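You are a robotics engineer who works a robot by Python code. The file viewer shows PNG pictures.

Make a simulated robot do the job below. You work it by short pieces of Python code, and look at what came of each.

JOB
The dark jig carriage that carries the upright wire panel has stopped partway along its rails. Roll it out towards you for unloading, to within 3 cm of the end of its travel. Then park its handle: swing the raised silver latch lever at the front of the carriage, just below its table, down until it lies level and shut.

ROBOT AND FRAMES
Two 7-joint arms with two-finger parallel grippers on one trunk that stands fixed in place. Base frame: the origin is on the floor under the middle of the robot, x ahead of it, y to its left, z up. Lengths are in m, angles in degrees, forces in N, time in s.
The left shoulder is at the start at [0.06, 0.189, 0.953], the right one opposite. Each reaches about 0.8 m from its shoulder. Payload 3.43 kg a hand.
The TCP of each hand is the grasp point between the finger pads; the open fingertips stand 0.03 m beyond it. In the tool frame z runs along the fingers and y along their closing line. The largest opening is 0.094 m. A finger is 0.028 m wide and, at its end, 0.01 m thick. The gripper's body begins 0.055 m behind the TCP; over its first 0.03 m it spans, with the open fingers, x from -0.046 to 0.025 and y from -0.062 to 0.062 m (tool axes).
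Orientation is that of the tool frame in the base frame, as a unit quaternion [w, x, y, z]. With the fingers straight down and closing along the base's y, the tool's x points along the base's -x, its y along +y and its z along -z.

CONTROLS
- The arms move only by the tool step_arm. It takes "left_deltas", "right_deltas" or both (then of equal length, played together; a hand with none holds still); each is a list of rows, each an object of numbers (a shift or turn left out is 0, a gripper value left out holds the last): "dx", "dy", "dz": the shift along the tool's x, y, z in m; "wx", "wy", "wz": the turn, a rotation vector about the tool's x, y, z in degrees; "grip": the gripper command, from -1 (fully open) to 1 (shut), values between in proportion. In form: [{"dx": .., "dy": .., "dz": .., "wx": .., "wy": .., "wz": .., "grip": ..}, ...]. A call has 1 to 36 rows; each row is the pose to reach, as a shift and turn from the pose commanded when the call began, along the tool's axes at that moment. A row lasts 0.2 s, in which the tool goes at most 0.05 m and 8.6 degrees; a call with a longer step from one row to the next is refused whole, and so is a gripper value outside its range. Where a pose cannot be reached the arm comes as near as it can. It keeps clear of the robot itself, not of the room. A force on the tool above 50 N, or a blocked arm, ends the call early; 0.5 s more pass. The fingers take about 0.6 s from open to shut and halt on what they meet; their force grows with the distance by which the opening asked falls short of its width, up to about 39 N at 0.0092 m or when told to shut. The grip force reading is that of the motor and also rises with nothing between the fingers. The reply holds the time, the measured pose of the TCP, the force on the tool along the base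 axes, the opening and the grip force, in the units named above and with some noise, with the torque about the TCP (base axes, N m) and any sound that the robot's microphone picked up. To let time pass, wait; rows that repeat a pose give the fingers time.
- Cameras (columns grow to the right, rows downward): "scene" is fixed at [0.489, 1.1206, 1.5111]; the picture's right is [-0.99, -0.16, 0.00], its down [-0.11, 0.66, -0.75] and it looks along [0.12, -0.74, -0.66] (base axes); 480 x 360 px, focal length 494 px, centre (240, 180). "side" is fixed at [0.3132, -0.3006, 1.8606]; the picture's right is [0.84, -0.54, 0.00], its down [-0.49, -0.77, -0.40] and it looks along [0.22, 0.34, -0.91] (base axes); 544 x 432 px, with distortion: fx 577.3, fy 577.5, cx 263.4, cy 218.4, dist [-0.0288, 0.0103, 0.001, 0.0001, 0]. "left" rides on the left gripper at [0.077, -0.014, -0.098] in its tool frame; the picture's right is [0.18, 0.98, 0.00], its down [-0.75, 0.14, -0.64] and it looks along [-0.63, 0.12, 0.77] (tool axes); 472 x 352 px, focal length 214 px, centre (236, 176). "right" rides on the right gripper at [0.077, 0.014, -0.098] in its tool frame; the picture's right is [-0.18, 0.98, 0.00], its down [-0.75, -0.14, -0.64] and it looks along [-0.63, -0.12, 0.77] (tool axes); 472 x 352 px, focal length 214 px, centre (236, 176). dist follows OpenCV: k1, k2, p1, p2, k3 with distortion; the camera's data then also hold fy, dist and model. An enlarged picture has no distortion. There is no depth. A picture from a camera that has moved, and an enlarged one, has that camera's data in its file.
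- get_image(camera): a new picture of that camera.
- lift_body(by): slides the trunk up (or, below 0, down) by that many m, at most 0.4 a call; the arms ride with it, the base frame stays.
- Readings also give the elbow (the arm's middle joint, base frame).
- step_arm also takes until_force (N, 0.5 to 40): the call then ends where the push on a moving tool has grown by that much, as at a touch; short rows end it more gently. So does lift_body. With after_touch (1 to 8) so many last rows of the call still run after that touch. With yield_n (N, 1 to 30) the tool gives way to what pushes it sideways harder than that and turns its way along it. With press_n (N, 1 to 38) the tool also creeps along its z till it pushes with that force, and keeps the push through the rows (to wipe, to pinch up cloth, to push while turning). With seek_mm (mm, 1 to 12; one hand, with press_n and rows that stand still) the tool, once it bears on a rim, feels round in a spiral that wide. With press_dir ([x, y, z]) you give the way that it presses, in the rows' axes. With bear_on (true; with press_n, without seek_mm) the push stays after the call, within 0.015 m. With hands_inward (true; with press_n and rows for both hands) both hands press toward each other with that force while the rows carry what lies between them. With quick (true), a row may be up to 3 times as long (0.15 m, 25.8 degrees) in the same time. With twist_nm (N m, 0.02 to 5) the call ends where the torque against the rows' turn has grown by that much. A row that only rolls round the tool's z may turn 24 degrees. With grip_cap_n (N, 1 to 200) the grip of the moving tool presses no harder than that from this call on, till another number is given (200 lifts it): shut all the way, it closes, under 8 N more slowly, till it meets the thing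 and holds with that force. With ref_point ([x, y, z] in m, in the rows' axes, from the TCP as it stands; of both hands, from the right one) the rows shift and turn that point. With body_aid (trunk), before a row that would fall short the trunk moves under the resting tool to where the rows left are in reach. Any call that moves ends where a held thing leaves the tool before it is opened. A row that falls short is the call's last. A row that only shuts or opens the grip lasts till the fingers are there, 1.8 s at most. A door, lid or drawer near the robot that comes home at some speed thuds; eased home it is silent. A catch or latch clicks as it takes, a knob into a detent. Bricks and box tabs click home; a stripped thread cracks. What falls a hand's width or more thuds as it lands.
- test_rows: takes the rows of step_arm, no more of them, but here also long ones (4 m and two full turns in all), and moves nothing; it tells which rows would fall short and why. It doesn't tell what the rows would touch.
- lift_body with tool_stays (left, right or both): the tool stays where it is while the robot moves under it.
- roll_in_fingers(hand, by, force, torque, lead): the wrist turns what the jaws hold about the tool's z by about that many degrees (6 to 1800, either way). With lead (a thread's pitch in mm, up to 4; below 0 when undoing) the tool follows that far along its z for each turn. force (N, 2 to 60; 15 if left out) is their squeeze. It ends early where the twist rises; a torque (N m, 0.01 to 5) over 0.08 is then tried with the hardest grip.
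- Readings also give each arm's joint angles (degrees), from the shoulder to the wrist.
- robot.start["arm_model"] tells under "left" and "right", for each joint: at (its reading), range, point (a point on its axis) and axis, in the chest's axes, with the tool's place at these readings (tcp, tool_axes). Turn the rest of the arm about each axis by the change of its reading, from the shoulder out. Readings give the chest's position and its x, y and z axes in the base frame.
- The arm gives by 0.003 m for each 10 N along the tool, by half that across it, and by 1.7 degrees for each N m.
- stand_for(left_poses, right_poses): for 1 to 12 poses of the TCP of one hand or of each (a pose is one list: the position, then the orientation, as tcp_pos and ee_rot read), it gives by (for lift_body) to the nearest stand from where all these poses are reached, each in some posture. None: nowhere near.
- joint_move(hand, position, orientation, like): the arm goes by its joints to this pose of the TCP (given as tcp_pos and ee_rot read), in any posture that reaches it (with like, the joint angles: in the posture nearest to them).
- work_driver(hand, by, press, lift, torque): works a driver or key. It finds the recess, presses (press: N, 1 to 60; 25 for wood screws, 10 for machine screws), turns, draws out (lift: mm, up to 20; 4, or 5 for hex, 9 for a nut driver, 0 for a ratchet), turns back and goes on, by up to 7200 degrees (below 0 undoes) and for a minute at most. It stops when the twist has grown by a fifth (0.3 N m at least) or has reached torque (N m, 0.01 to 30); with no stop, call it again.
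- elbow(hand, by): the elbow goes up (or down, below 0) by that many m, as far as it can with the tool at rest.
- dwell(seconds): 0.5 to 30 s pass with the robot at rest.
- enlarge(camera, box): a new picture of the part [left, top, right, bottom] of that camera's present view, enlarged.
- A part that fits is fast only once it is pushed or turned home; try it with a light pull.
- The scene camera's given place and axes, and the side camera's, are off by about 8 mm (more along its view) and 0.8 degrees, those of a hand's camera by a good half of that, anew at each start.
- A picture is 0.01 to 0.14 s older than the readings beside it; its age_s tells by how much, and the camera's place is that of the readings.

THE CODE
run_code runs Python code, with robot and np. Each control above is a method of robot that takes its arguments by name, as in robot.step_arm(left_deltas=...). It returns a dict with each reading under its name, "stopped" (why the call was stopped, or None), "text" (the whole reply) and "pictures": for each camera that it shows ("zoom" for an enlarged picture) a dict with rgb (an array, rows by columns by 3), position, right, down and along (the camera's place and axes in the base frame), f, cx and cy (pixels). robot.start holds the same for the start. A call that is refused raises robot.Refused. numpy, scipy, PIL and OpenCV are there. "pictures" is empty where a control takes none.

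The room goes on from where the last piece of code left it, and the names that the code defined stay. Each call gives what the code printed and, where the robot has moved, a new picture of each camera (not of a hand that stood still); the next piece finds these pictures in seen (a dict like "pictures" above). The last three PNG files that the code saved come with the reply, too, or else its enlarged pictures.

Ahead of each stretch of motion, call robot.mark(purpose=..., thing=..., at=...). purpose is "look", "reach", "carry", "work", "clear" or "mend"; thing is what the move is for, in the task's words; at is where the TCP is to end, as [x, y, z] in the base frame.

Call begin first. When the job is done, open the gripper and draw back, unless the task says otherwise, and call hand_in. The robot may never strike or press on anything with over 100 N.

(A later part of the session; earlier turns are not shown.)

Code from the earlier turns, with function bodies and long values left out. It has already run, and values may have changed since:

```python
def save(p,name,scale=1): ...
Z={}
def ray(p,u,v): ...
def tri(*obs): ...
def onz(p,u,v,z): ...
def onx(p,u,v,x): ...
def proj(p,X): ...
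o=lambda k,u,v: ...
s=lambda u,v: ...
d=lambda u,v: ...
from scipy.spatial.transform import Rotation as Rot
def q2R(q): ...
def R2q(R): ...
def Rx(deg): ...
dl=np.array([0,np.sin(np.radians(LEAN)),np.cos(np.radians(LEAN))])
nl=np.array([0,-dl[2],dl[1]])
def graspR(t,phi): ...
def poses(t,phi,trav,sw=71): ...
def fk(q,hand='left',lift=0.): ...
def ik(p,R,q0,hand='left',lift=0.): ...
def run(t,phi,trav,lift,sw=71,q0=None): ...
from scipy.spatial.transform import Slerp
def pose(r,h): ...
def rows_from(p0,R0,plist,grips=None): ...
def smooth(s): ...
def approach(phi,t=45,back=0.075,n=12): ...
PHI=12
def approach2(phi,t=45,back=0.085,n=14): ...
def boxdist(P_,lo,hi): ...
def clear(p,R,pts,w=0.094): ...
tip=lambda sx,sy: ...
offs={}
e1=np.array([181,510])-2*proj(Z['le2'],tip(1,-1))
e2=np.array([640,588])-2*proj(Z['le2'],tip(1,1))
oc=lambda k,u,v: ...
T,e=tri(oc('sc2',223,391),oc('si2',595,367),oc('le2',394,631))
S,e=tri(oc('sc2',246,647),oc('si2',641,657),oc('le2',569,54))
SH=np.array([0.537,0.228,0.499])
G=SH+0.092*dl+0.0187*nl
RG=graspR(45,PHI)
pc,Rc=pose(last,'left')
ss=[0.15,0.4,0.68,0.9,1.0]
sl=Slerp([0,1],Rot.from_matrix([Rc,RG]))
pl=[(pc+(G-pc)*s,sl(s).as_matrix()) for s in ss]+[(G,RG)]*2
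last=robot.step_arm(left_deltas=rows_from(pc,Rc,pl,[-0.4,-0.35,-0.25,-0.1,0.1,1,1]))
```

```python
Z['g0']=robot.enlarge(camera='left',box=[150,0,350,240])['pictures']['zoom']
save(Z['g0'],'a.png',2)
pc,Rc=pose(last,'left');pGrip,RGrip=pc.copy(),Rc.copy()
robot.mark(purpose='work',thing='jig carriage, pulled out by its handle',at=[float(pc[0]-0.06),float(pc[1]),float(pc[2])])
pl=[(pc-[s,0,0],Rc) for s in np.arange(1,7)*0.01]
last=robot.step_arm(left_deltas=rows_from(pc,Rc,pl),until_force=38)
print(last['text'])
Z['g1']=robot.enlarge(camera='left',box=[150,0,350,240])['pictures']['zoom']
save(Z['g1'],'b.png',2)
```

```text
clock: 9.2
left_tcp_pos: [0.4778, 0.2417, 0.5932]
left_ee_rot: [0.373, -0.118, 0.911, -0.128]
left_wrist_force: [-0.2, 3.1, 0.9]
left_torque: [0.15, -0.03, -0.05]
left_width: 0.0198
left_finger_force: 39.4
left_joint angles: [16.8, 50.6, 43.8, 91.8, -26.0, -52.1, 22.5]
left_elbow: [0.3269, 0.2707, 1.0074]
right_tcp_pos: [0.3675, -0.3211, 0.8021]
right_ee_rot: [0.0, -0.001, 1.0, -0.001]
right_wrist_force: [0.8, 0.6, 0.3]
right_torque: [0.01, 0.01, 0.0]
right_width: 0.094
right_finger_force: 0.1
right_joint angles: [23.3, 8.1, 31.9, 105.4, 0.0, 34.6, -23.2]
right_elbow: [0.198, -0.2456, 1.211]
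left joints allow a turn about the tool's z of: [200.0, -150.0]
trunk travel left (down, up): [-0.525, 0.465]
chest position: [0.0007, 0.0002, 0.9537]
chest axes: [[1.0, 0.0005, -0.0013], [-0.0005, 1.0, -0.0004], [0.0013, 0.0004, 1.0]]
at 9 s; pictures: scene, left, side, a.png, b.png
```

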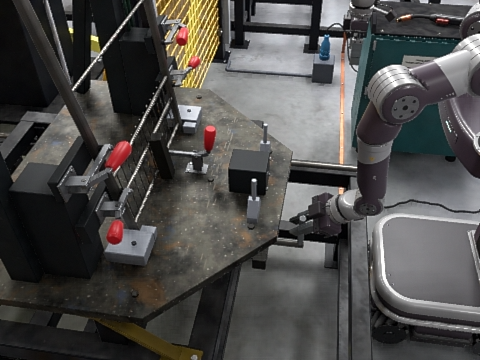

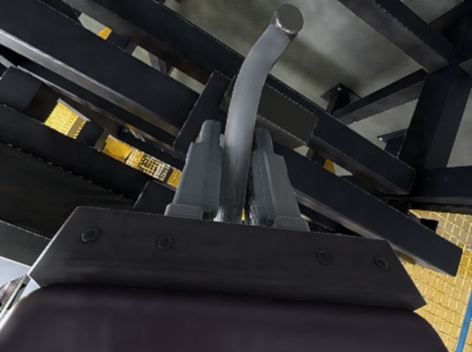

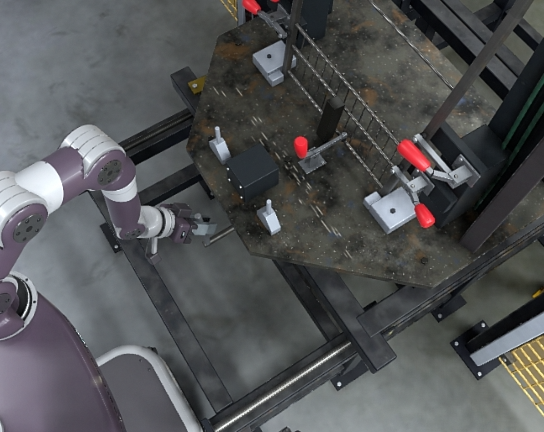

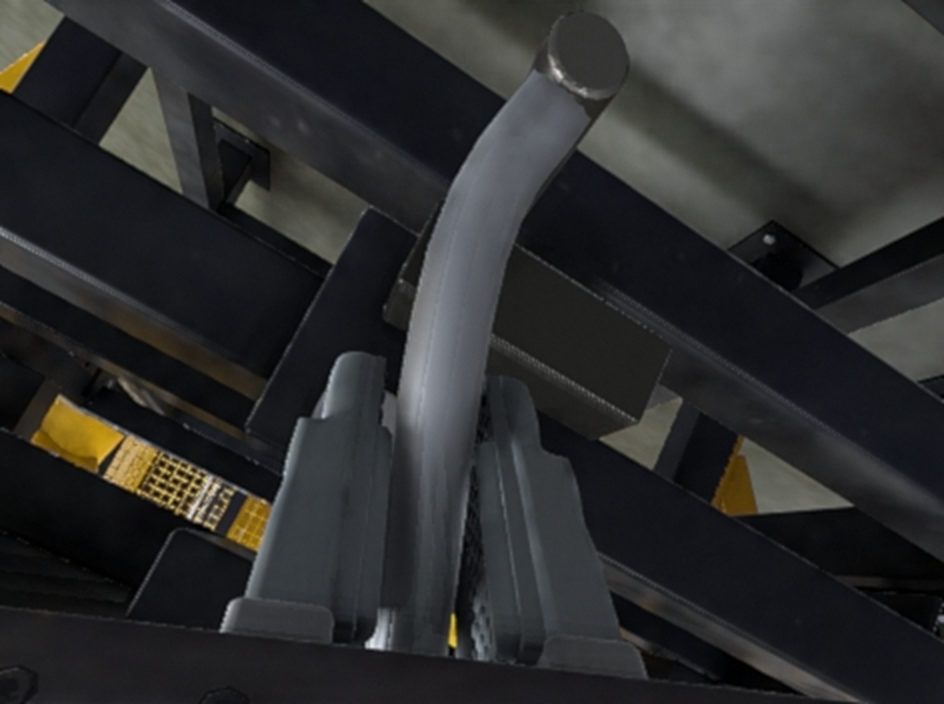

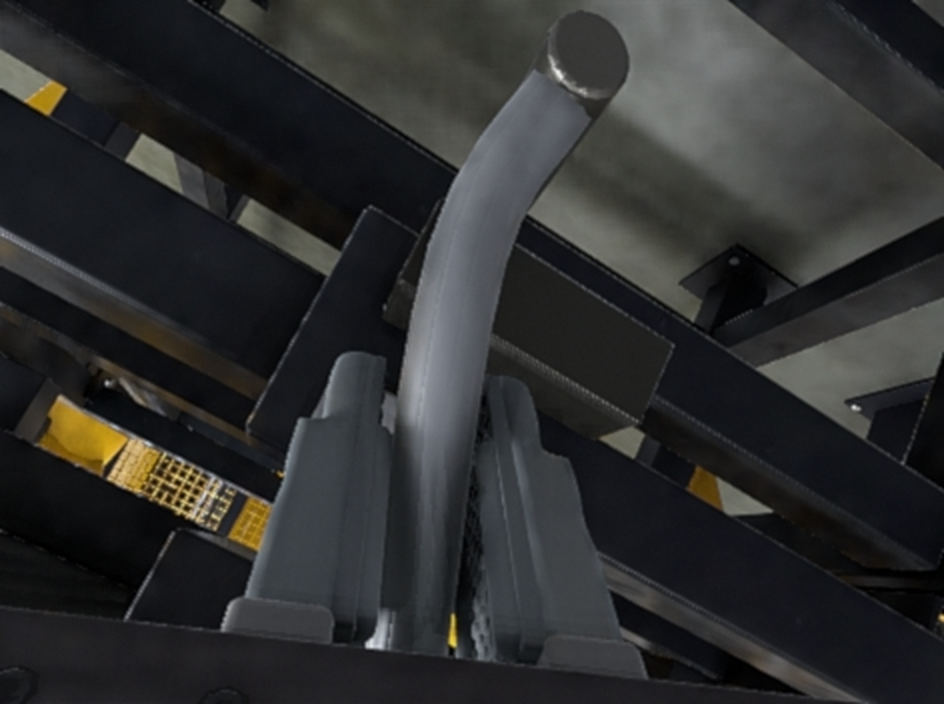

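```python
pc,Rc=pose(last,'left')
pl=[(pc-[s,0,0],Rc) for s in np.arange(1,31)*0.01]
rows=rows_from(pc,Rc,pl)
t=robot.test_rows(left_deltas=rows)['text'];print(t)
if t.startswith('every'):
    robot.mark(purpose='work',thing='jig carriage, pulled out by its handle to the end of its travel',at=[float(x) for x in pl[-1][0]])
    last=robot.step_arm(left_deltas=rows,until_force=22)
    print(last['text'])
    Z['g2']=robot.enlarge(camera='left',box=[150,0,350,240])['pictures']['zoom']
    save(Z['g2'],'b.png',2)
```

```text
every row is in reach
clock: 10.7
left_tcp_pos: [0.4689, 0.241, 0.5931]
left_ee_rot: [0.371, -0.118, 0.912, -0.13]
left_wrist_force: [-11.3, 3.1, 1.9]
left_torque: [-0.08, -0.27, -0.14]
left_width: 0.0198
left_finger_force: 39.4
left_joint angles: [17.3, 50.1, 44.7, 92.6, -26.1, -53.0, 22.0]
left_elbow: [0.3257, 0.2711, 1.0082]
right_tcp_pos: [0.3679, -0.3214, 0.802]
right_ee_rot: [-0.001, -0.001, 1.0, -0.001]
right_wrist_force: [-0.1, -0.5, -0.5]
right_torque: [0.02, 0.08, 0.04]
right_width: 0.094
right_finger_force: 0.0
right_joint angles: [23.2, 8.4, 31.8, 105.0, -0.1, 34.8, -23.1]
right_elbow: [0.1988, -0.2485, 1.2095]
left joints allow a turn about the tool's z of: [200.0, -150.0]
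trunk travel left (down, up): [-0.526, 0.464]
chest position: [-0.0006, 0.0014, 0.9533]
chest axes: [[1.0, 0.0007, -0.0007], [-0.0007, 1.0, -0.0002], [0.0007, 0.0002, 1.0]]
stopped in row 2 (left hand): the force on the tool changed by as much as was asked; the commanded pose now lies on the row's line, as far along as the tool got
at 11 s; pictures: scene, left, side, b.png
```

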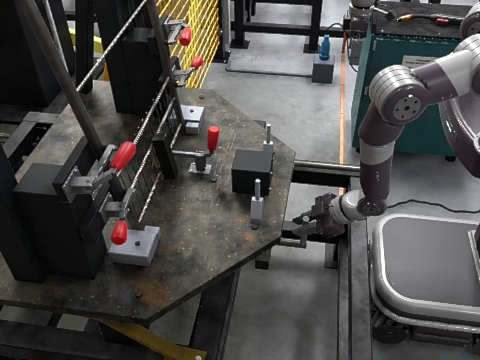

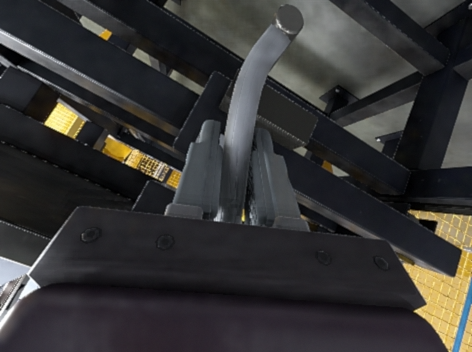

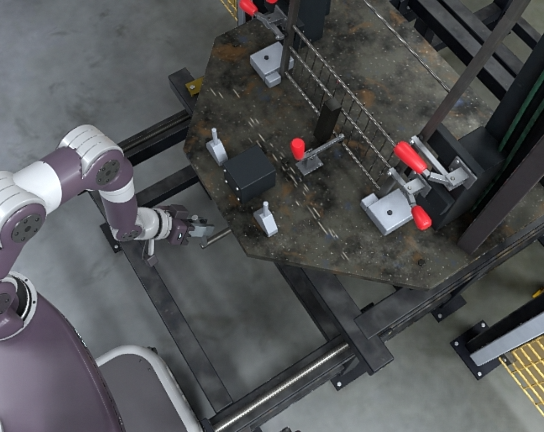

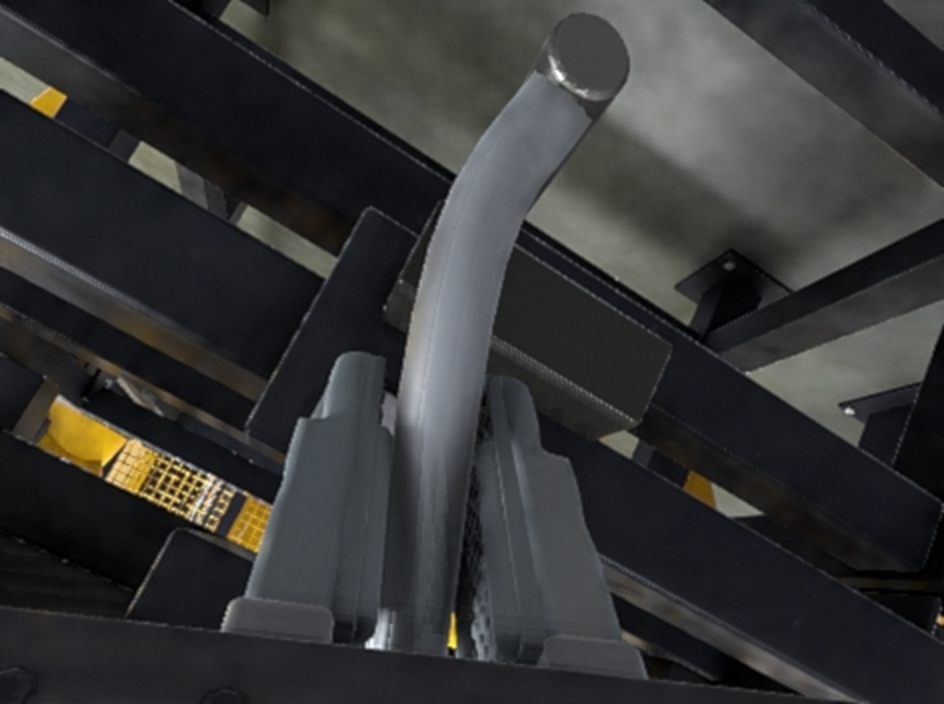

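```python
pc,Rc=pose(last,'left')
steps=[0.003,0.002,0.002,0.002,0.002,0.0025,0.003,0.0035,0.004,0.0045,0.005]+[0.011]*23
ds=np.cumsum(steps);print(ds[-1])
pl=[(pc-[s,0,0],Rc) for s in ds]
rows=rows_from(pc,Rc,pl)
t=robot.test_rows(left_deltas=rows)['text'];print(t)
if t.startswith('every'):
    robot.mark(purpose='work',thing='jig carriage, pulled out by its handle to the end of its travel',at=[float(x) for x in pl[-1][0]])
    last=robot.step_arm(left_deltas=rows,until_force=40)
    print(last['text'])
    Z['g2']=robot.enlarge(camera='left',box=[150,0,350,240])['pictures']['zoom']
    save(Z['g2'],'b.png',2)
```

```text
0.2865000000000001
every row is in reach
clock: 23.6
left_tcp_pos: [0.1876, 0.2413, 0.593]
left_ee_rot: [0.373, -0.115, 0.912, -0.13]
left_wrist_force: [2.1, 8.2, 3.8]
left_torque: [-0.19, -0.08, -0.28]
left_width: 0.0198
left_finger_force: 39.1
left_joint angles: [102.5, 49.9, 67.1, 107.1, -68.2, -45.4, -36.7]
left_elbow: [0.0041, 0.4288, 0.953]
right_tcp_pos: [0.3679, -0.3205, 0.8024]
right_ee_rot: [0.0, -0.001, 1.0, -0.001]
right_wrist_force: [-0.1, -0.7, 0.3]
right_torque: [-0.01, -0.01, 0.01]
right_width: 0.094
right_finger_force: 0.1
right_joint angles: [23.2, 8.3, 31.8, 105.1, -0.1, 34.8, -23.1]
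right_elbow: [0.1974, -0.2486, 1.2075]
left joints allow a turn about the tool's z of: [150.0, -230.0]
trunk travel left (down, up): [-0.526, 0.464]
chest position: [-0.0012, 0.0013, 0.9536]
chest axes: [[1.0, 0.0003, 0.0001], [-0.0003, 1.0, -0.0009], [-0.0001, 0.0009, 1.0]]
at 24 s; pictures: scene, left, side, b.png
```

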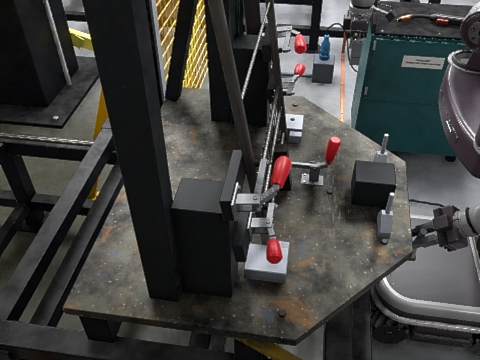

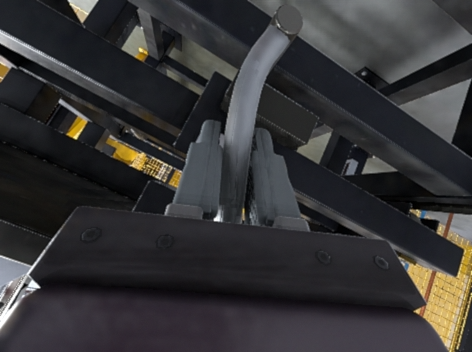

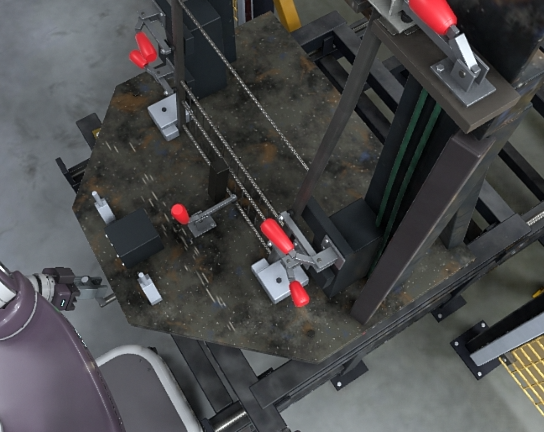

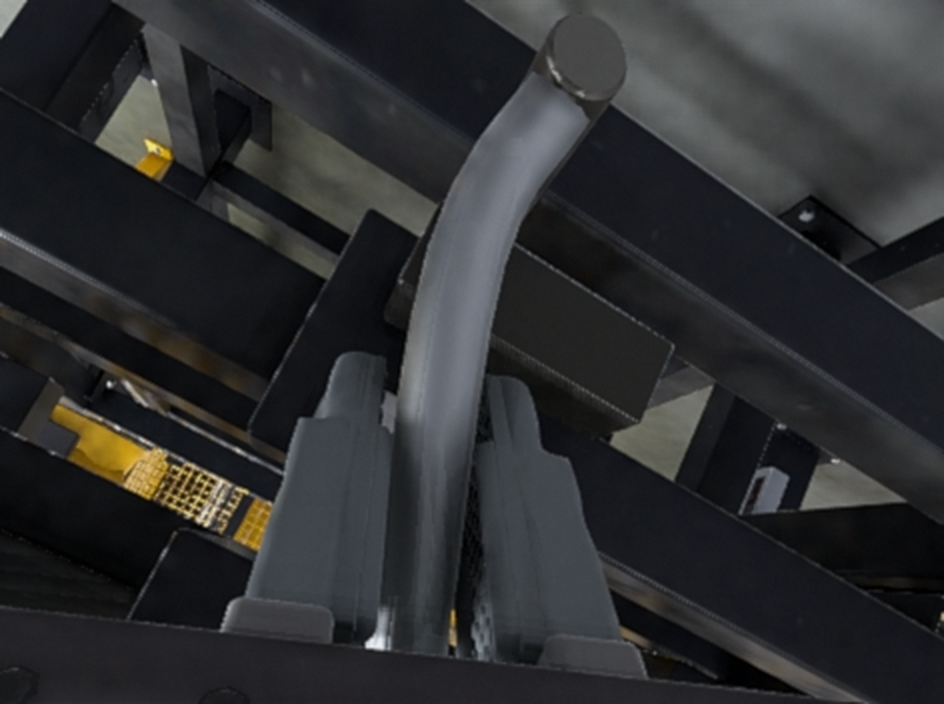

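```python
Z['r4']=robot.enlarge(camera='side',box=[180,342,300,432])['pictures']['zoom']
Z['r5']=robot.enlarge(camera='side',box=[30,100,150,200])['pictures']['zoom']
Z['r6']=robot.enlarge(camera='scene',box=[330,100,480,280])['pictures']['zoom']
save(Z['r4'],'a.png',2);save(Z['r5'],'b.png',2);save(Z['r6'],'c.png',2)
print(Z['r6']['rgb'].shape)
```

```text
(360, 480, 3)
at 24 s; pictures: a.png, b.png, c.png
```

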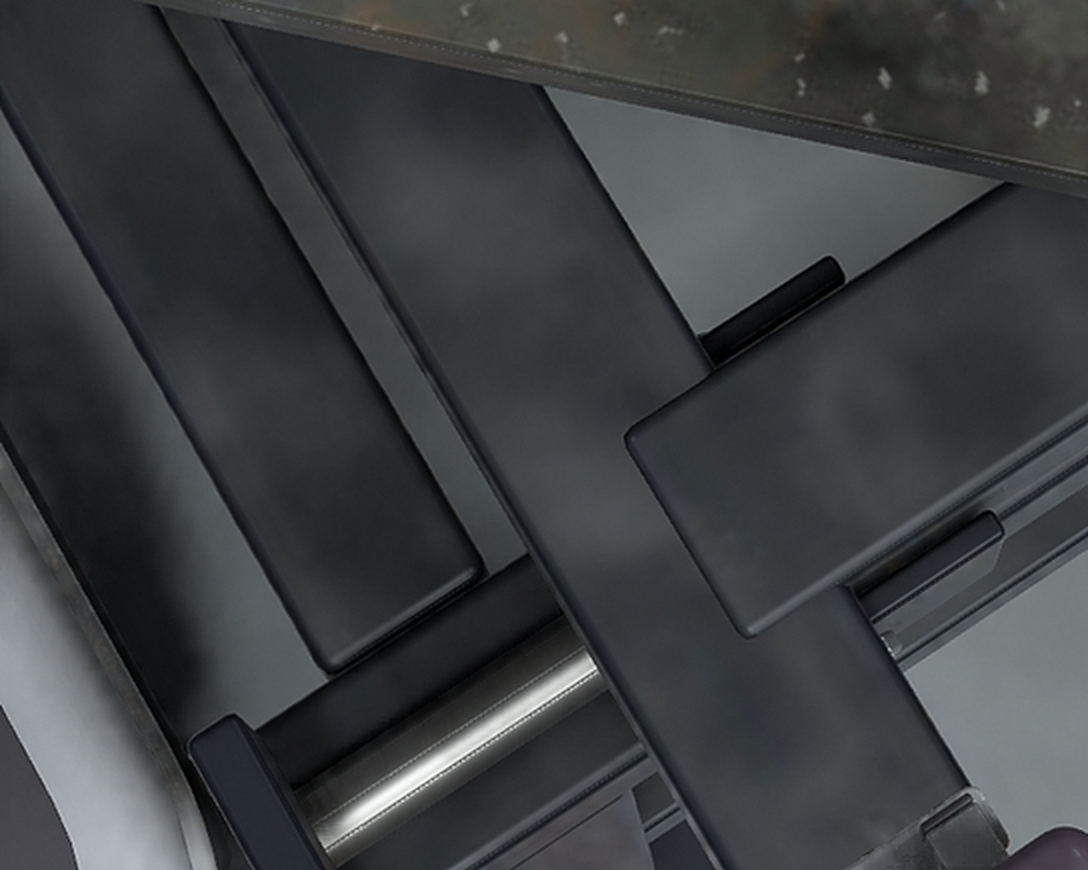

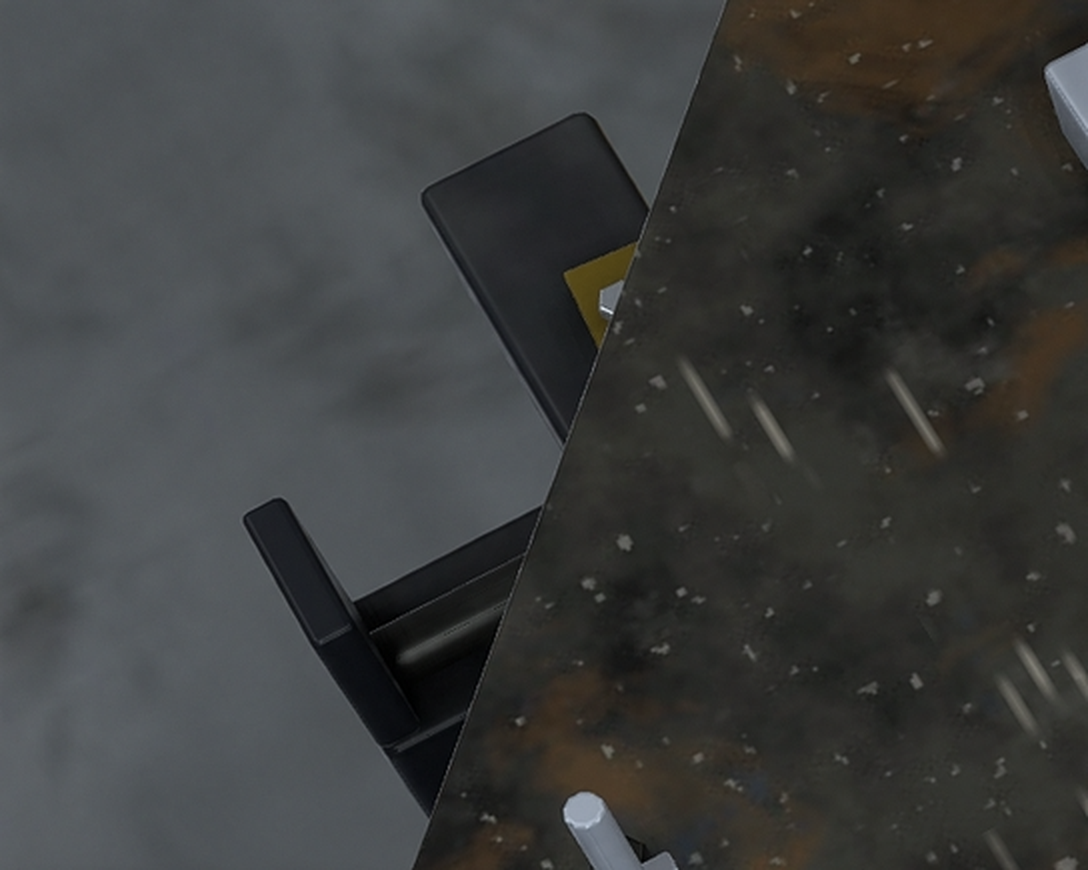

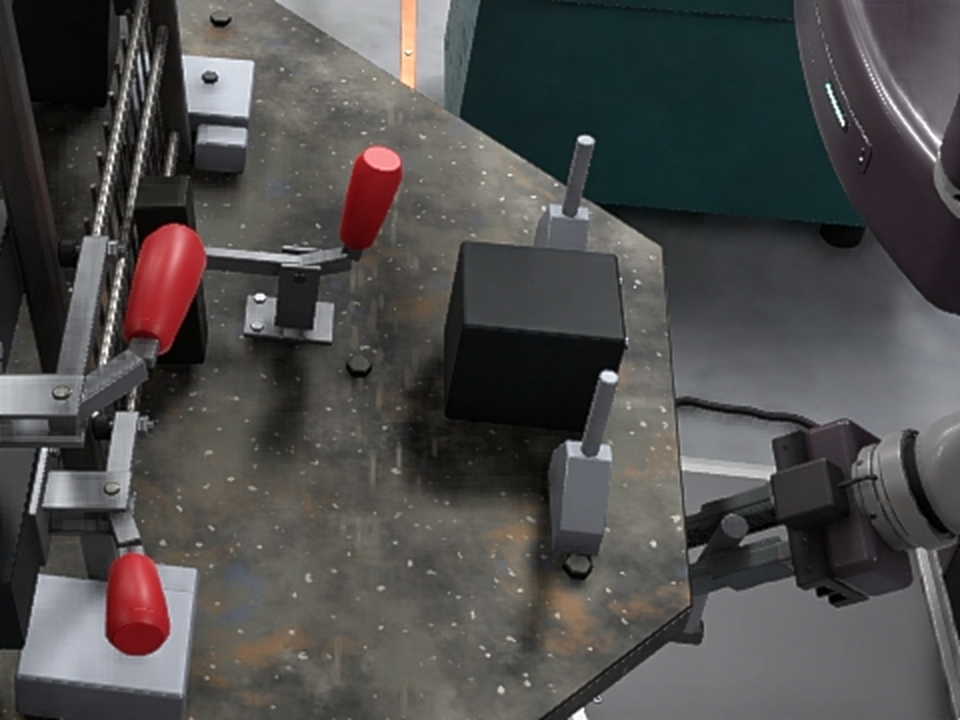

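```python
r=robot.get_image(camera='right');Z['ri3']=r['pictures']['right']
save(Z['ri3'],'a.png',3)
Z['r7']=robot.enlarge(camera='side',box=[0,190,220,400])['pictures']['zoom']
save(Z['r7'],'b.png',2)
Z['r8']=robot.enlarge(camera='right',box=[260,0,420,160])['pictures']['zoom']
save(Z['r8'],'c.png',2)
```

```text
at 24 s; pictures: a.png, b.png, c.png
```

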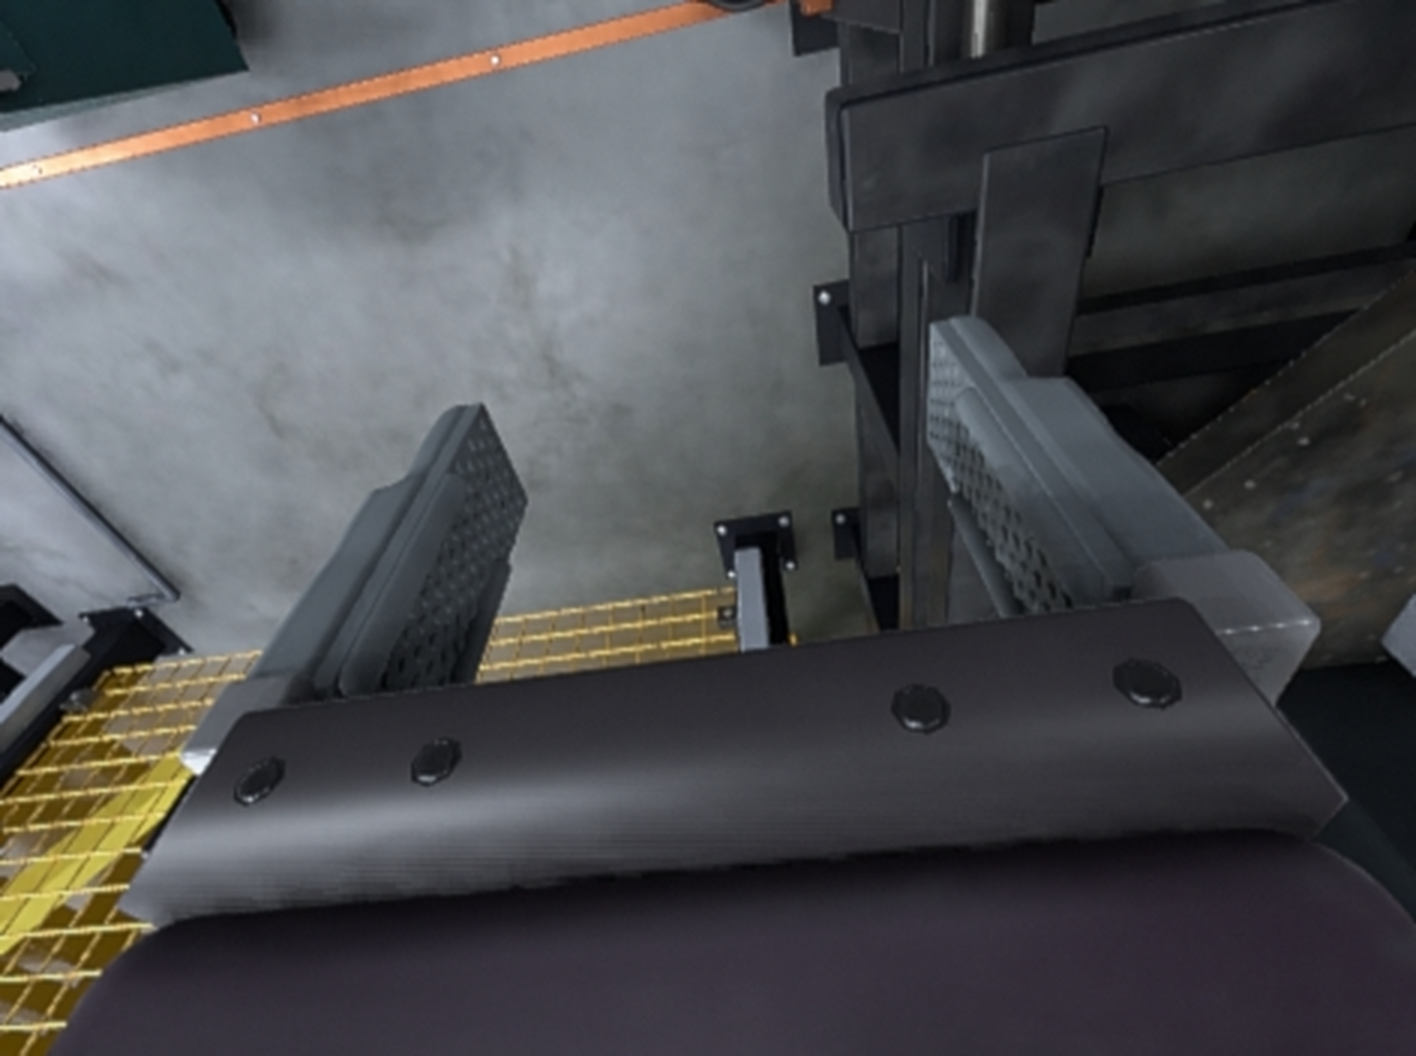

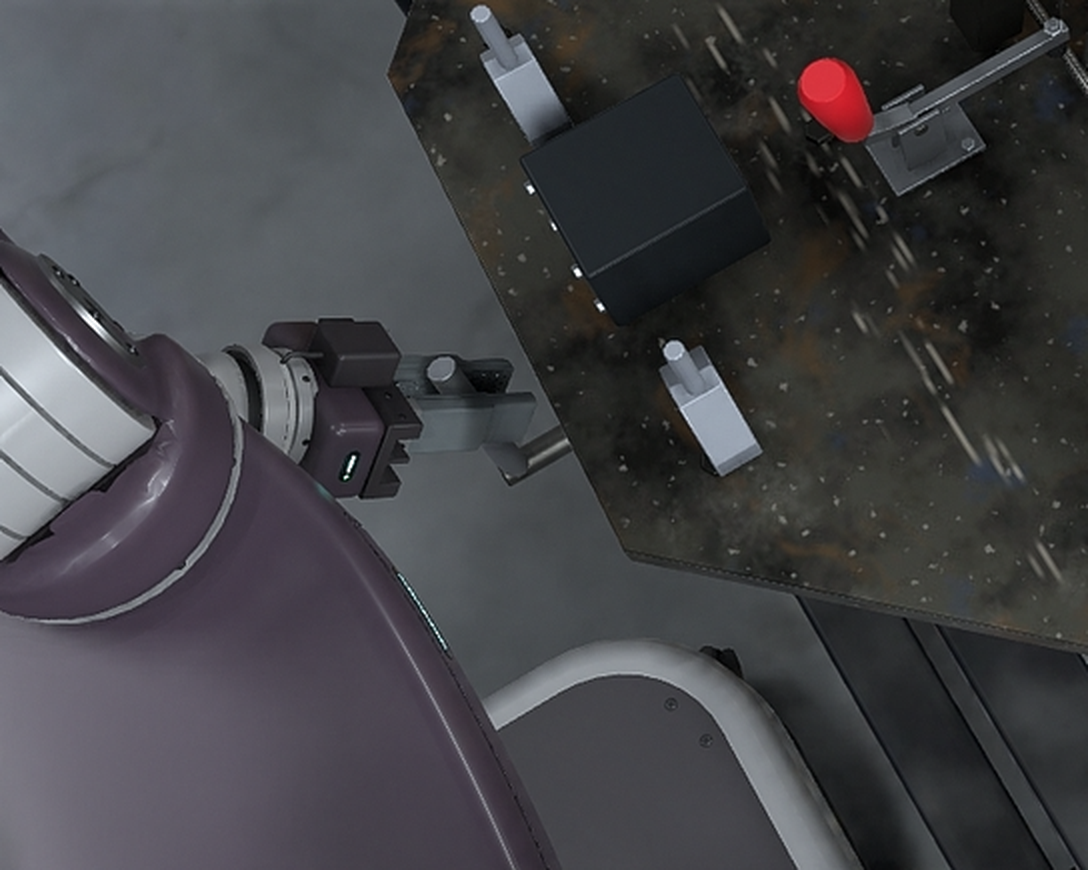

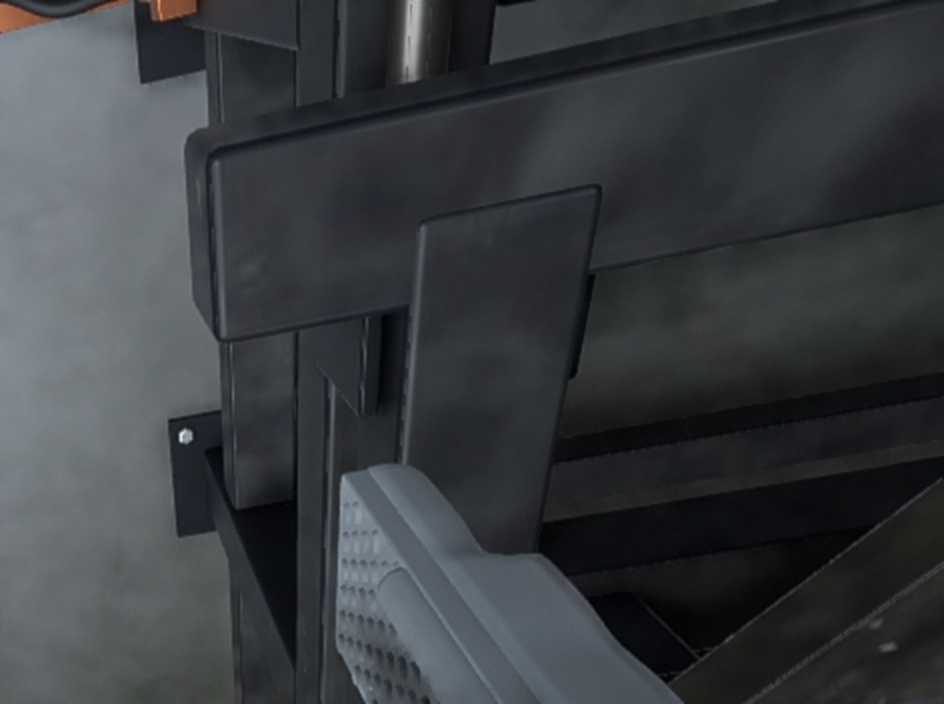

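```python
print('R stop inner top',onz(Z['r4'],240/2,715/2,0.521),'crossbar front top',onz(Z['r4'],600/2,640/2,0.545))
print('L stop inner top',onz(Z['r5'],287/2,500/2,0.521),'crossbar front top',onz(Z['r5'],424/2,192/2,0.545))
print('chest light',tri(o('r6',835,105),o('r7',422,612)))
print('table corner R',tri(o('r6',662,246),o('r7',626,550)))
print('box front top R',tri(o('r6',617,256),o('r7',590,277)),'L',tri(o('r6',624,338),o('r7',522,159)))
pc,Rc=pose(last,'left')
for d in (0.04,0.05,0.06,0.07,0.08,0.09):
    pl=[(pc-[s,0,0],Rc) for s in np.linspace(0,d,9)[1:]]
    print(d,robot.test_rows(left_deltas=rows_from(pc,Rc,pl))['text'])
```

```text
R stop inner top [ 0.2667 -0.14    0.521 ] crossbar front top [ 0.3491 -0.1748  0.545 ]
L stop inner top [0.2704 0.6398 0.521 ] crossbar front top [0.3532 0.7011 0.545 ]
chest light (array([0.1514, 0.0684, 0.8121]), [0.001, 0.001])
table corner R (array([0.2315, 0.0812, 0.7013]), [0.0019, 0.0019])
box front top R (array([0.2823, 0.187 , 0.7732]), [0.0031, 0.0031]) L (array([0.2827, 0.2604, 0.7741]), [0.0024, 0.0024])
0.04 every row is in reach
0.05 every row is in reach
0.06 left hand would fall short: row 8 (row 8: joint 1 at its end (1 is at the shoulder); short by 0.01 m and 0.0 degrees; no clear posture reaches the last pose from here; it does with the tool turned by [-10.0, -5.0, -10.0] degrees about the base axes; with body_aid the robot looks for a place from which the rows are in reach)
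0.07 left hand would fall short: row 6, 7, 8 (row 6: joint 1 at its end (1 is at the shoulder); short by 0.003 m and 0.0 degrees; no clear posture reaches the last pose from here; it does with the tool turned by [-10.0, -5.0, -10.0] degrees about the base axes; with body_aid the robot looks for a place from which the rows are in reach)
0.08 left hand would fall short: row 6, 7, 8 (row 6: joint 1 at its end (1 is at the shoulder); short by 0.011 m and 0.0 degrees; no clear posture reaches the last pose from here; it does with the tool turned by [-10.0, -5.0, -10.0] degrees about the base axes; with body_aid the robot looks for a place from which the rows are in reach)
0.09 left hand would fall short: row 5, 6, 7, 8 (row 5: joint 1 at its end (1 is at the shoulder); short by 0.008 m and 0.0 degrees; no clear posture reaches the last pose from here; it does with the tool turned by [-9.0, 7.0, -10.0] degrees about the base axes; with body_aid the robot looks for a place from which the rows are in reach)
at 24 s; pictures: scene, side
```

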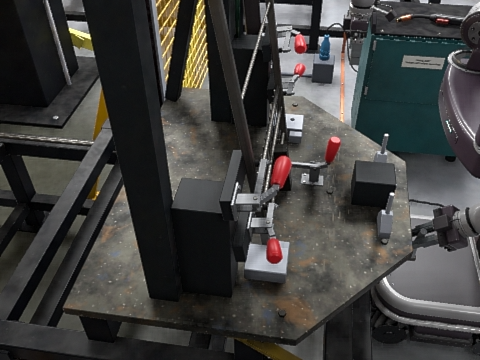

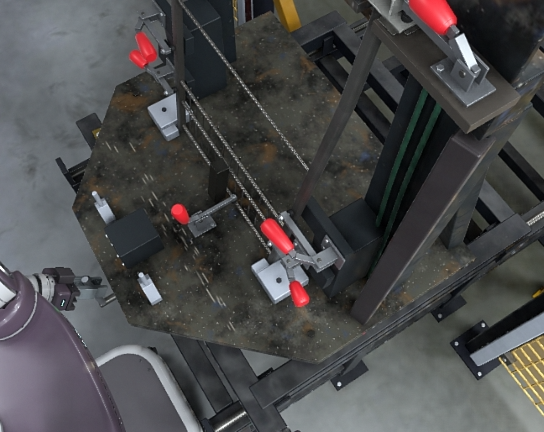

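```python
pc,Rc=pose(last,'left')
qn=np.array(last['left_joint angles'])
def plan(delta,psi,d,sw=72,k=6,ns=8):
    pl=[]
    for s in np.linspace(0,1,k+1)[1:]:
        R=Rot.from_rotvec(dl*np.radians(psi)*s).as_matrix()@Rc@Rot.from_rotvec([0,np.radians(delta)*s,0]).as_matrix()
        pl.append((pc-[d*s,0,0],R))
    p1,R1=pl[-1];piv=np.array([p1[0],SH[1],SH[2]])
    for s in np.linspace(0,sw,ns+1)[1:]:
        Q=Rx(-s);pl.append((piv+Q@(p1-piv),Q@R1))
    return pl
np.set_printoptions(precision=3)
for delta,psi in [(14,0),(17,0),(0,-22),(10,-8),(8,-12)]:
    pl=plan(delta,psi,0.09)
    q=qn.copy();qs=[]
    for p,R in pl:
        q,e=ik(p,R,q);qs.append((np.round(q),round(e,1)))
    print(delta,psi,'a',pl[5][1][:,2],qs[5],qs[-1])
    print('   ',robot.test_rows(left_deltas=rows_from(pc,Rc,pl))['text'])
```

```text
14 0 a [ 0.52  -0.221 -0.825] (array([125.,  40.,  63., 112., -73., -18., -46.]), np.float64(0.0)) (array([ 103.,  116.,   -5.,   69., -161.,  -88.,   96.]), np.float64(0.0))
    every row is in reach
17 0 a [ 0.475 -0.234 -0.848] (array([121.,  37.,  66., 111., -67., -18., -47.]), np.float64(0.0)) (array([ 101.,  117.,   -6.,   68., -162.,  -89.,   97.]), np.float64(0.0))
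    every row is in reach
0 -22 a [ 0.688 -0.408 -0.6  ] (array([ 127.,   67.,   31.,  117., -131.,  -23.,  -10.]), np.float64(0.0)) (array([ 111.,  127.,   -2.,   52., -156., -106.,   82.]), np.float64(0.0))
    every row is in reach
10 -8 a [ 0.582 -0.279 -0.764] (array([126.,  50.,  52., 115., -90., -17., -38.]), np.float64(0.0)) (array([ 105.,  119.,   -4.,   64., -160.,  -93.,   90.]), np.float64(0.0))
    every row is in reach
8 -12 a [ 0.607 -0.313 -0.73 ] (array([127.,  55.,  45., 116., -99., -18., -32.]), np.float64(0.0)) (array([ 106.,  120.,   -3.,   61., -159.,  -96.,   87.]), np.float64(0.0))
    every row is in reach
at 24 s; pictures: scene, side
```

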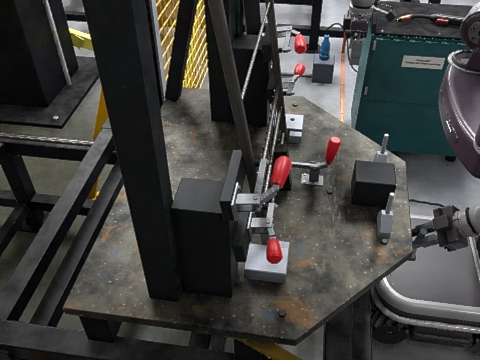

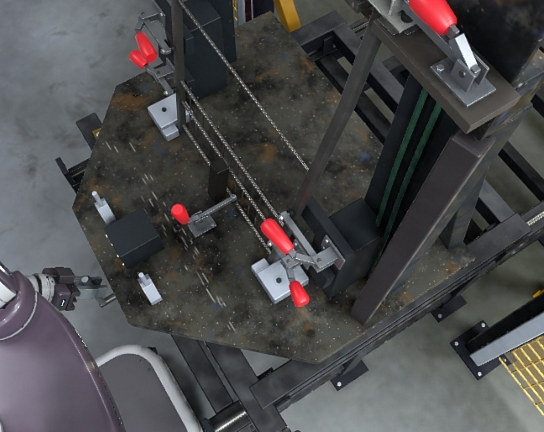

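```python
steps=[0.002]*4+[0.0025,0.003,0.0035,0.004,0.0045]+[0.005]*14
ds=np.cumsum(steps)
pl=[]
for s in ds:
    dlt=17*max(0,(s-0.034)/(ds[-1]-0.034))
    pl.append((pc-[s,0,0],Rc@Rot.from_rotvec([0,np.radians(dlt),0]).as_matrix()))
q=qn.copy()
for p,R in pl[8::2]:
    q,e=ik(p,R,q);print(p,np.round(q),round(e,1))
rows=rows_from(pc,Rc,pl)
t=robot.test_rows(left_deltas=rows)['text'];print(t)
if t.startswith('every'):
    robot.mark(purpose='work',thing='jig carriage, pulled out by its handle to the end of its travel',at=[float(pc[0]-0.082),float(pc[1]),float(pc[2])])
    last=robot.step_arm(left_deltas=rows,until_force=32)
    print(last['text'])
    Z['g3']=robot.enlarge(camera='left',box=[150,0,350,240])['pictures']['zoom']
    save(Z['g3'],'a.png',2)
    Z['r9']=robot.enlarge(camera='side',box=[180,342,300,432])['pictures']['zoom']
    Z['r10']=robot.enlarge(camera='side',box=[30,100,150,200])['pictures']['zoom']
    save(Z['r9'],'b.png',2);save(Z['r10'],'c.png',2)
```

```text
[0.162 0.241 0.593] [117.  51.  64. 108. -77. -35. -39.] 0.0
[0.152 0.241 0.593] [122.  51.  63. 109. -80. -32. -40.] 0.0
[0.142 0.241 0.593] [122.  48.  63. 110. -78. -29. -41.] 0.0
[0.132 0.241 0.593] [123.  46.  63. 110. -77. -26. -41.] 0.0
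[0.122 0.241 0.593] [123.  44.  64. 111. -76. -24. -42.] 0.0
[0.112 0.241 0.593] [123.  42.  64. 111. -74. -22. -43.] 0.0
[0.102 0.241 0.593] [123.  39.  65. 111. -73. -19. -44.] 0.0
[0.092 0.241 0.593] [123.  36.  67. 111. -71. -17. -45.] 0.0
every row is in reach
clock: 27.6
left_tcp_pos: [0.1339, 0.2406, 0.5922]
left_ee_rot: [0.31, -0.111, 0.934, -0.137]
left_wrist_force: [7.6, 7.1, 4.6]
left_torque: [-0.2, -0.01, -0.14]
left_width: 0.0198
left_finger_force: 39.3
left_joint angles: [119.2, 44.2, 65.2, 110.2, -72.8, -27.5, -42.3]
left_elbow: [-0.0628, 0.4042, 0.9822]
right_tcp_pos: [0.3673, -0.3202, 0.8009]
right_ee_rot: [-0.001, -0.001, 1.0, -0.001]
right_wrist_force: [-0.5, 0.9, -0.3]
right_torque: [0.01, 0.04, -0.02]
right_width: 0.094
right_finger_force: 0.0
right_joint angles: [23.1, 8.3, 31.8, 105.1, -0.1, 34.8, -23.1]
right_elbow: [0.1998, -0.2477, 1.2083]
left joints allow a turn about the tool's z of: [160.0, -240.0]
trunk travel left (down, up): [-0.526, 0.464]
chest position: [0.0012, 0.0014, 0.9533]
chest axes: [[1.0, 0.0002, -0.0008], [-0.0002, 1.0, -0.0006], [0.0008, 0.0006, 1.0]]
stopped in row 18 (left hand): the force on the tool changed by as much as was asked; the commanded pose now lies on the row's line, as far along as the tool got
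at 28 s; pictures: scene, left, side, a.png, b.png, c.png
```

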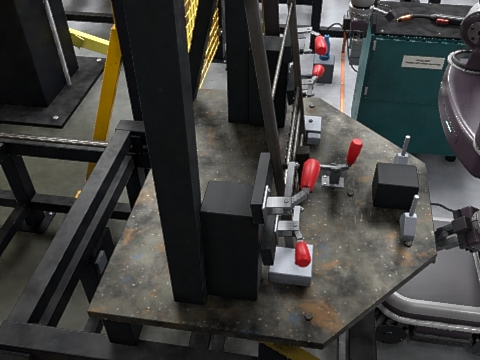

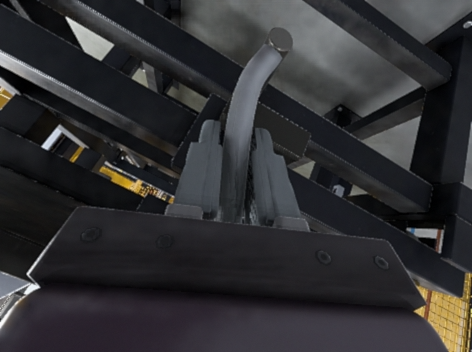

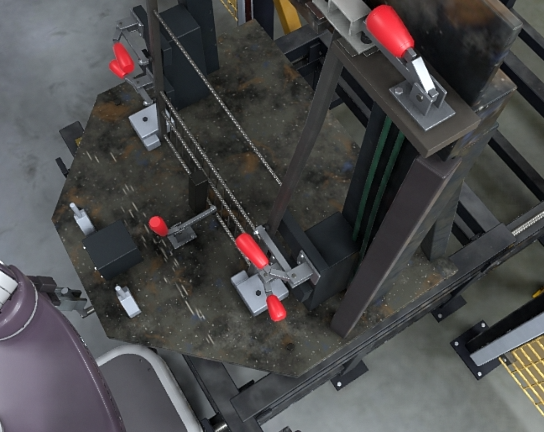

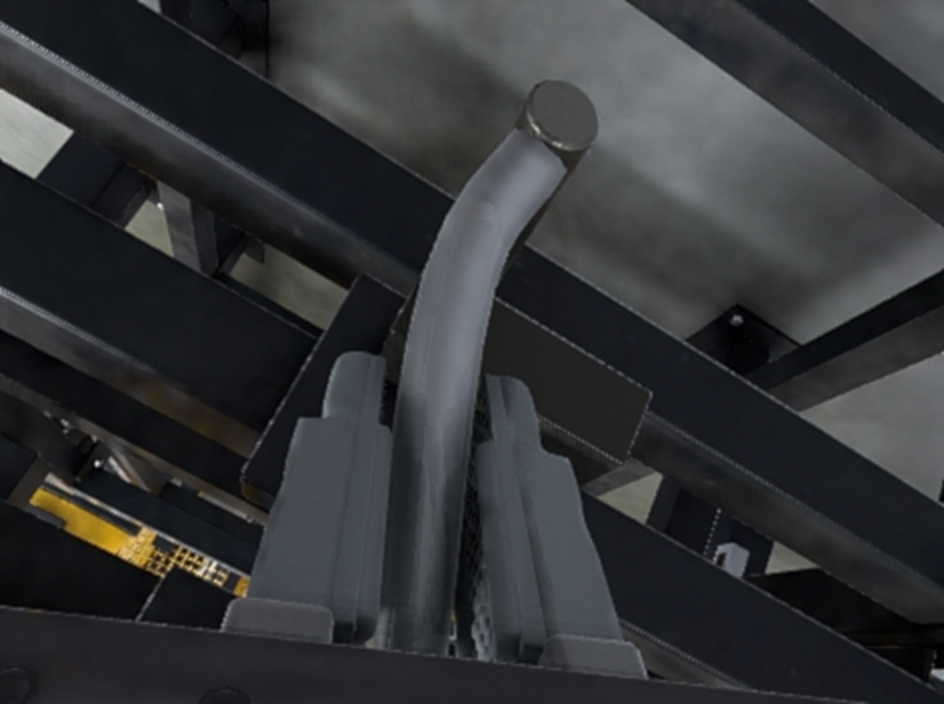

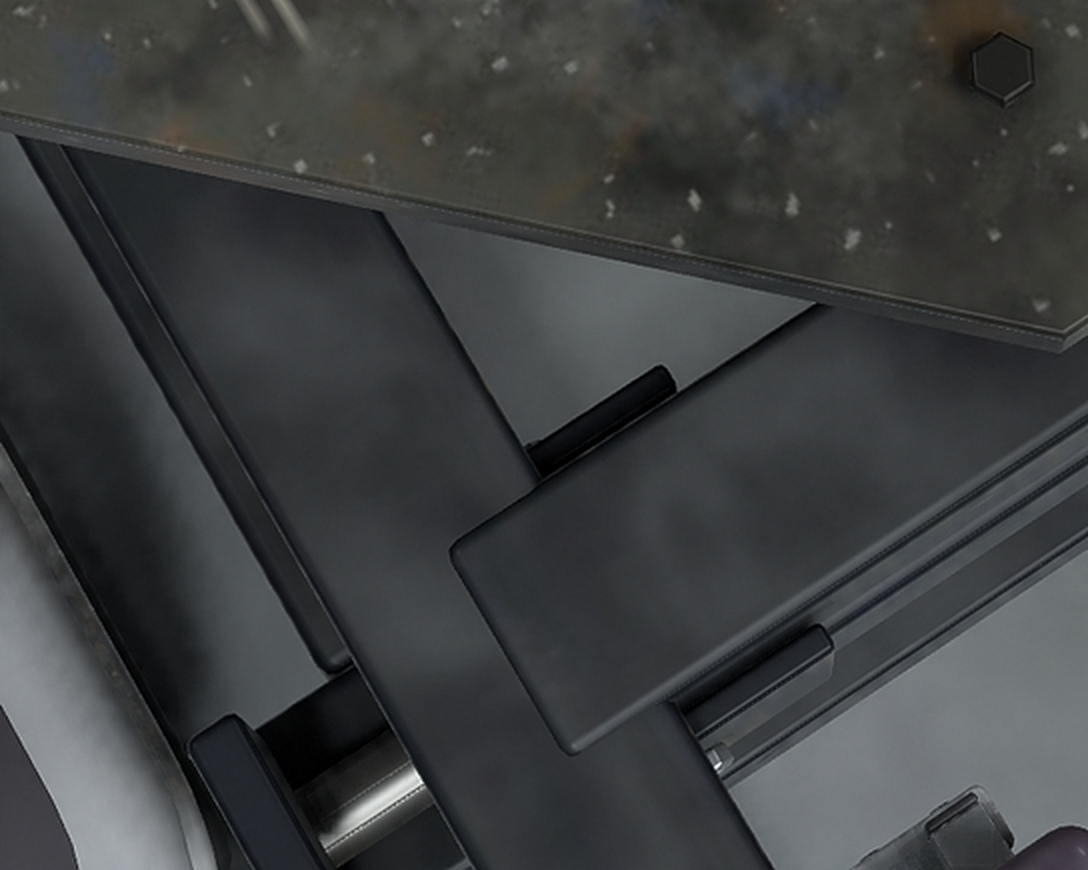

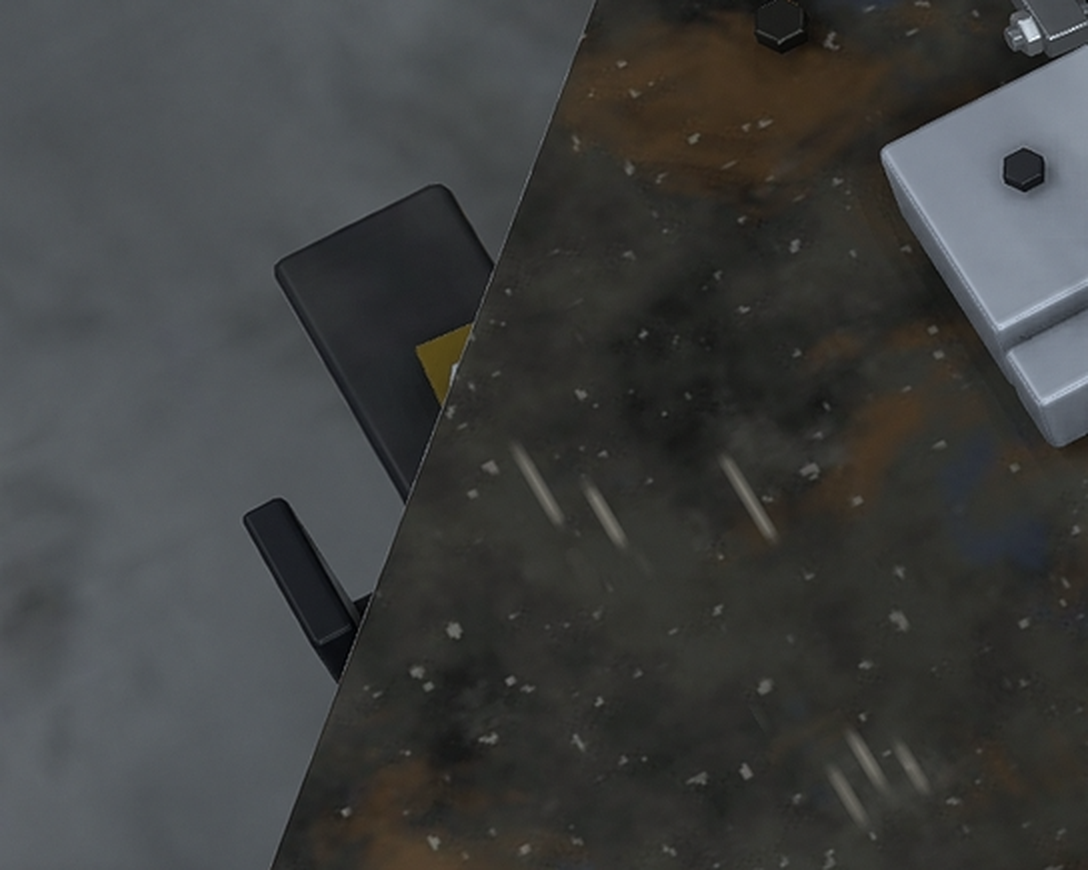

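```python
np.set_printoptions(precision=4)
print('R stop inner top',onz(Z['r9'],240/2,715/2,0.521),'crossbar front top',onz(Z['r9'],420/2,752/2,0.545))
print('L stop inner top',onz(Z['r10'],287/2,500/2,0.521),'crossbar front top',onz(Z['r10'],276/2,266/2,0.545))
print('beam corner before/after',onz(Z['r4'],627/2,437/2,0.55),onz(Z['r9'],451/2,549/2,0.55))
pc,Rc=pose(last,'left')
print(Rc)
Z['r11']=robot.enlarge(camera='scene',box=[370,130,480,290])['pictures']['zoom']
save(Z['r11'],'a.png',2)
# lever in the hand's view: shaft end centre
for k,(u,v) in (('g0',(588,53)),('g1',(588,52)),('g2',(587,55)),('g3',(562,114))):
    print(k,onz(Z[k],u/2,v/2,0.499))
piv=np.array([pc[0],SH[1],SH[2]])
def arc(p,R,piv,angs): return [(piv+Rx(-s)@(p-piv),Rx(-s)@R) for s in angs]
pl=arc(pc,Rc,piv,np.arange(4,81,4))
q=np.array(last['left_joint angles'])
for p,R in pl[1::2]:
    q,e=ik(p,R,q);print(p,np.round(q),round(e,1))
print(robot.test_rows(left_deltas=rows_from(pc,Rc,pl))['text'])
```

```text
R stop inner top [ 0.2667 -0.14    0.521 ] crossbar front top [ 0.2994 -0.1733  0.545 ]
L stop inner top [0.2704 0.6398 0.521 ] crossbar front top [0.3031 0.7011 0.545 ]
beam corner before/after [ 0.3793 -0.1388  0.55  ] [ 0.3297 -0.1381  0.55  ]
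[[-0.7831 -0.1225  0.6098]
 [-0.2924  0.9378 -0.1872]
 [-0.5489 -0.3249 -0.7702]]
g0 [0.5287 0.2273 0.499 ]
g1 [0.466  0.2262 0.499 ]
g2 [0.1771 0.227  0.499 ]
g3 [0.1265 0.2269 0.499 ]
[0.1339 0.2534 0.5895] [112.  53.  50. 114. -83. -27. -22.] 0.0
[0.1339 0.2658 0.5851] [108.  63.  36. 116. -98. -28.   0.] 0.0
[0.1339 0.2774 0.579 ] [ 105.   70.   25.  115. -115.  -31.   24.] 0.0
[0.1339 0.2881 0.5714] [ 103.   76.   19.  111. -129.  -37.   44.] 0.0
[0.1339 0.2976 0.5623] [ 102.   82.   14.  105. -139.  -45.   59.] 0.0
[0.1339 0.3057 0.552 ] [ 101.   88.   11.   98. -145.  -54.   71.] 0.0
[0.1339 0.3123 0.5407] [ 100.   95.    8.   89. -149.  -63.   80.] 0.0
[0.1339 0.3173 0.5285] [ 100.  103.    5.   80. -151.  -73.   87.] 0.0
[0.1339 0.3205 0.5158] [ 100.  112.    2.   70. -152.  -84.   95.] 0.0
[0.1339 0.322  0.5028] [ 100.  122.   -2.   59. -152.  -95.  102.] 0.0
every row is in reach
at 28 s; pictures: scene, side, a.png
```

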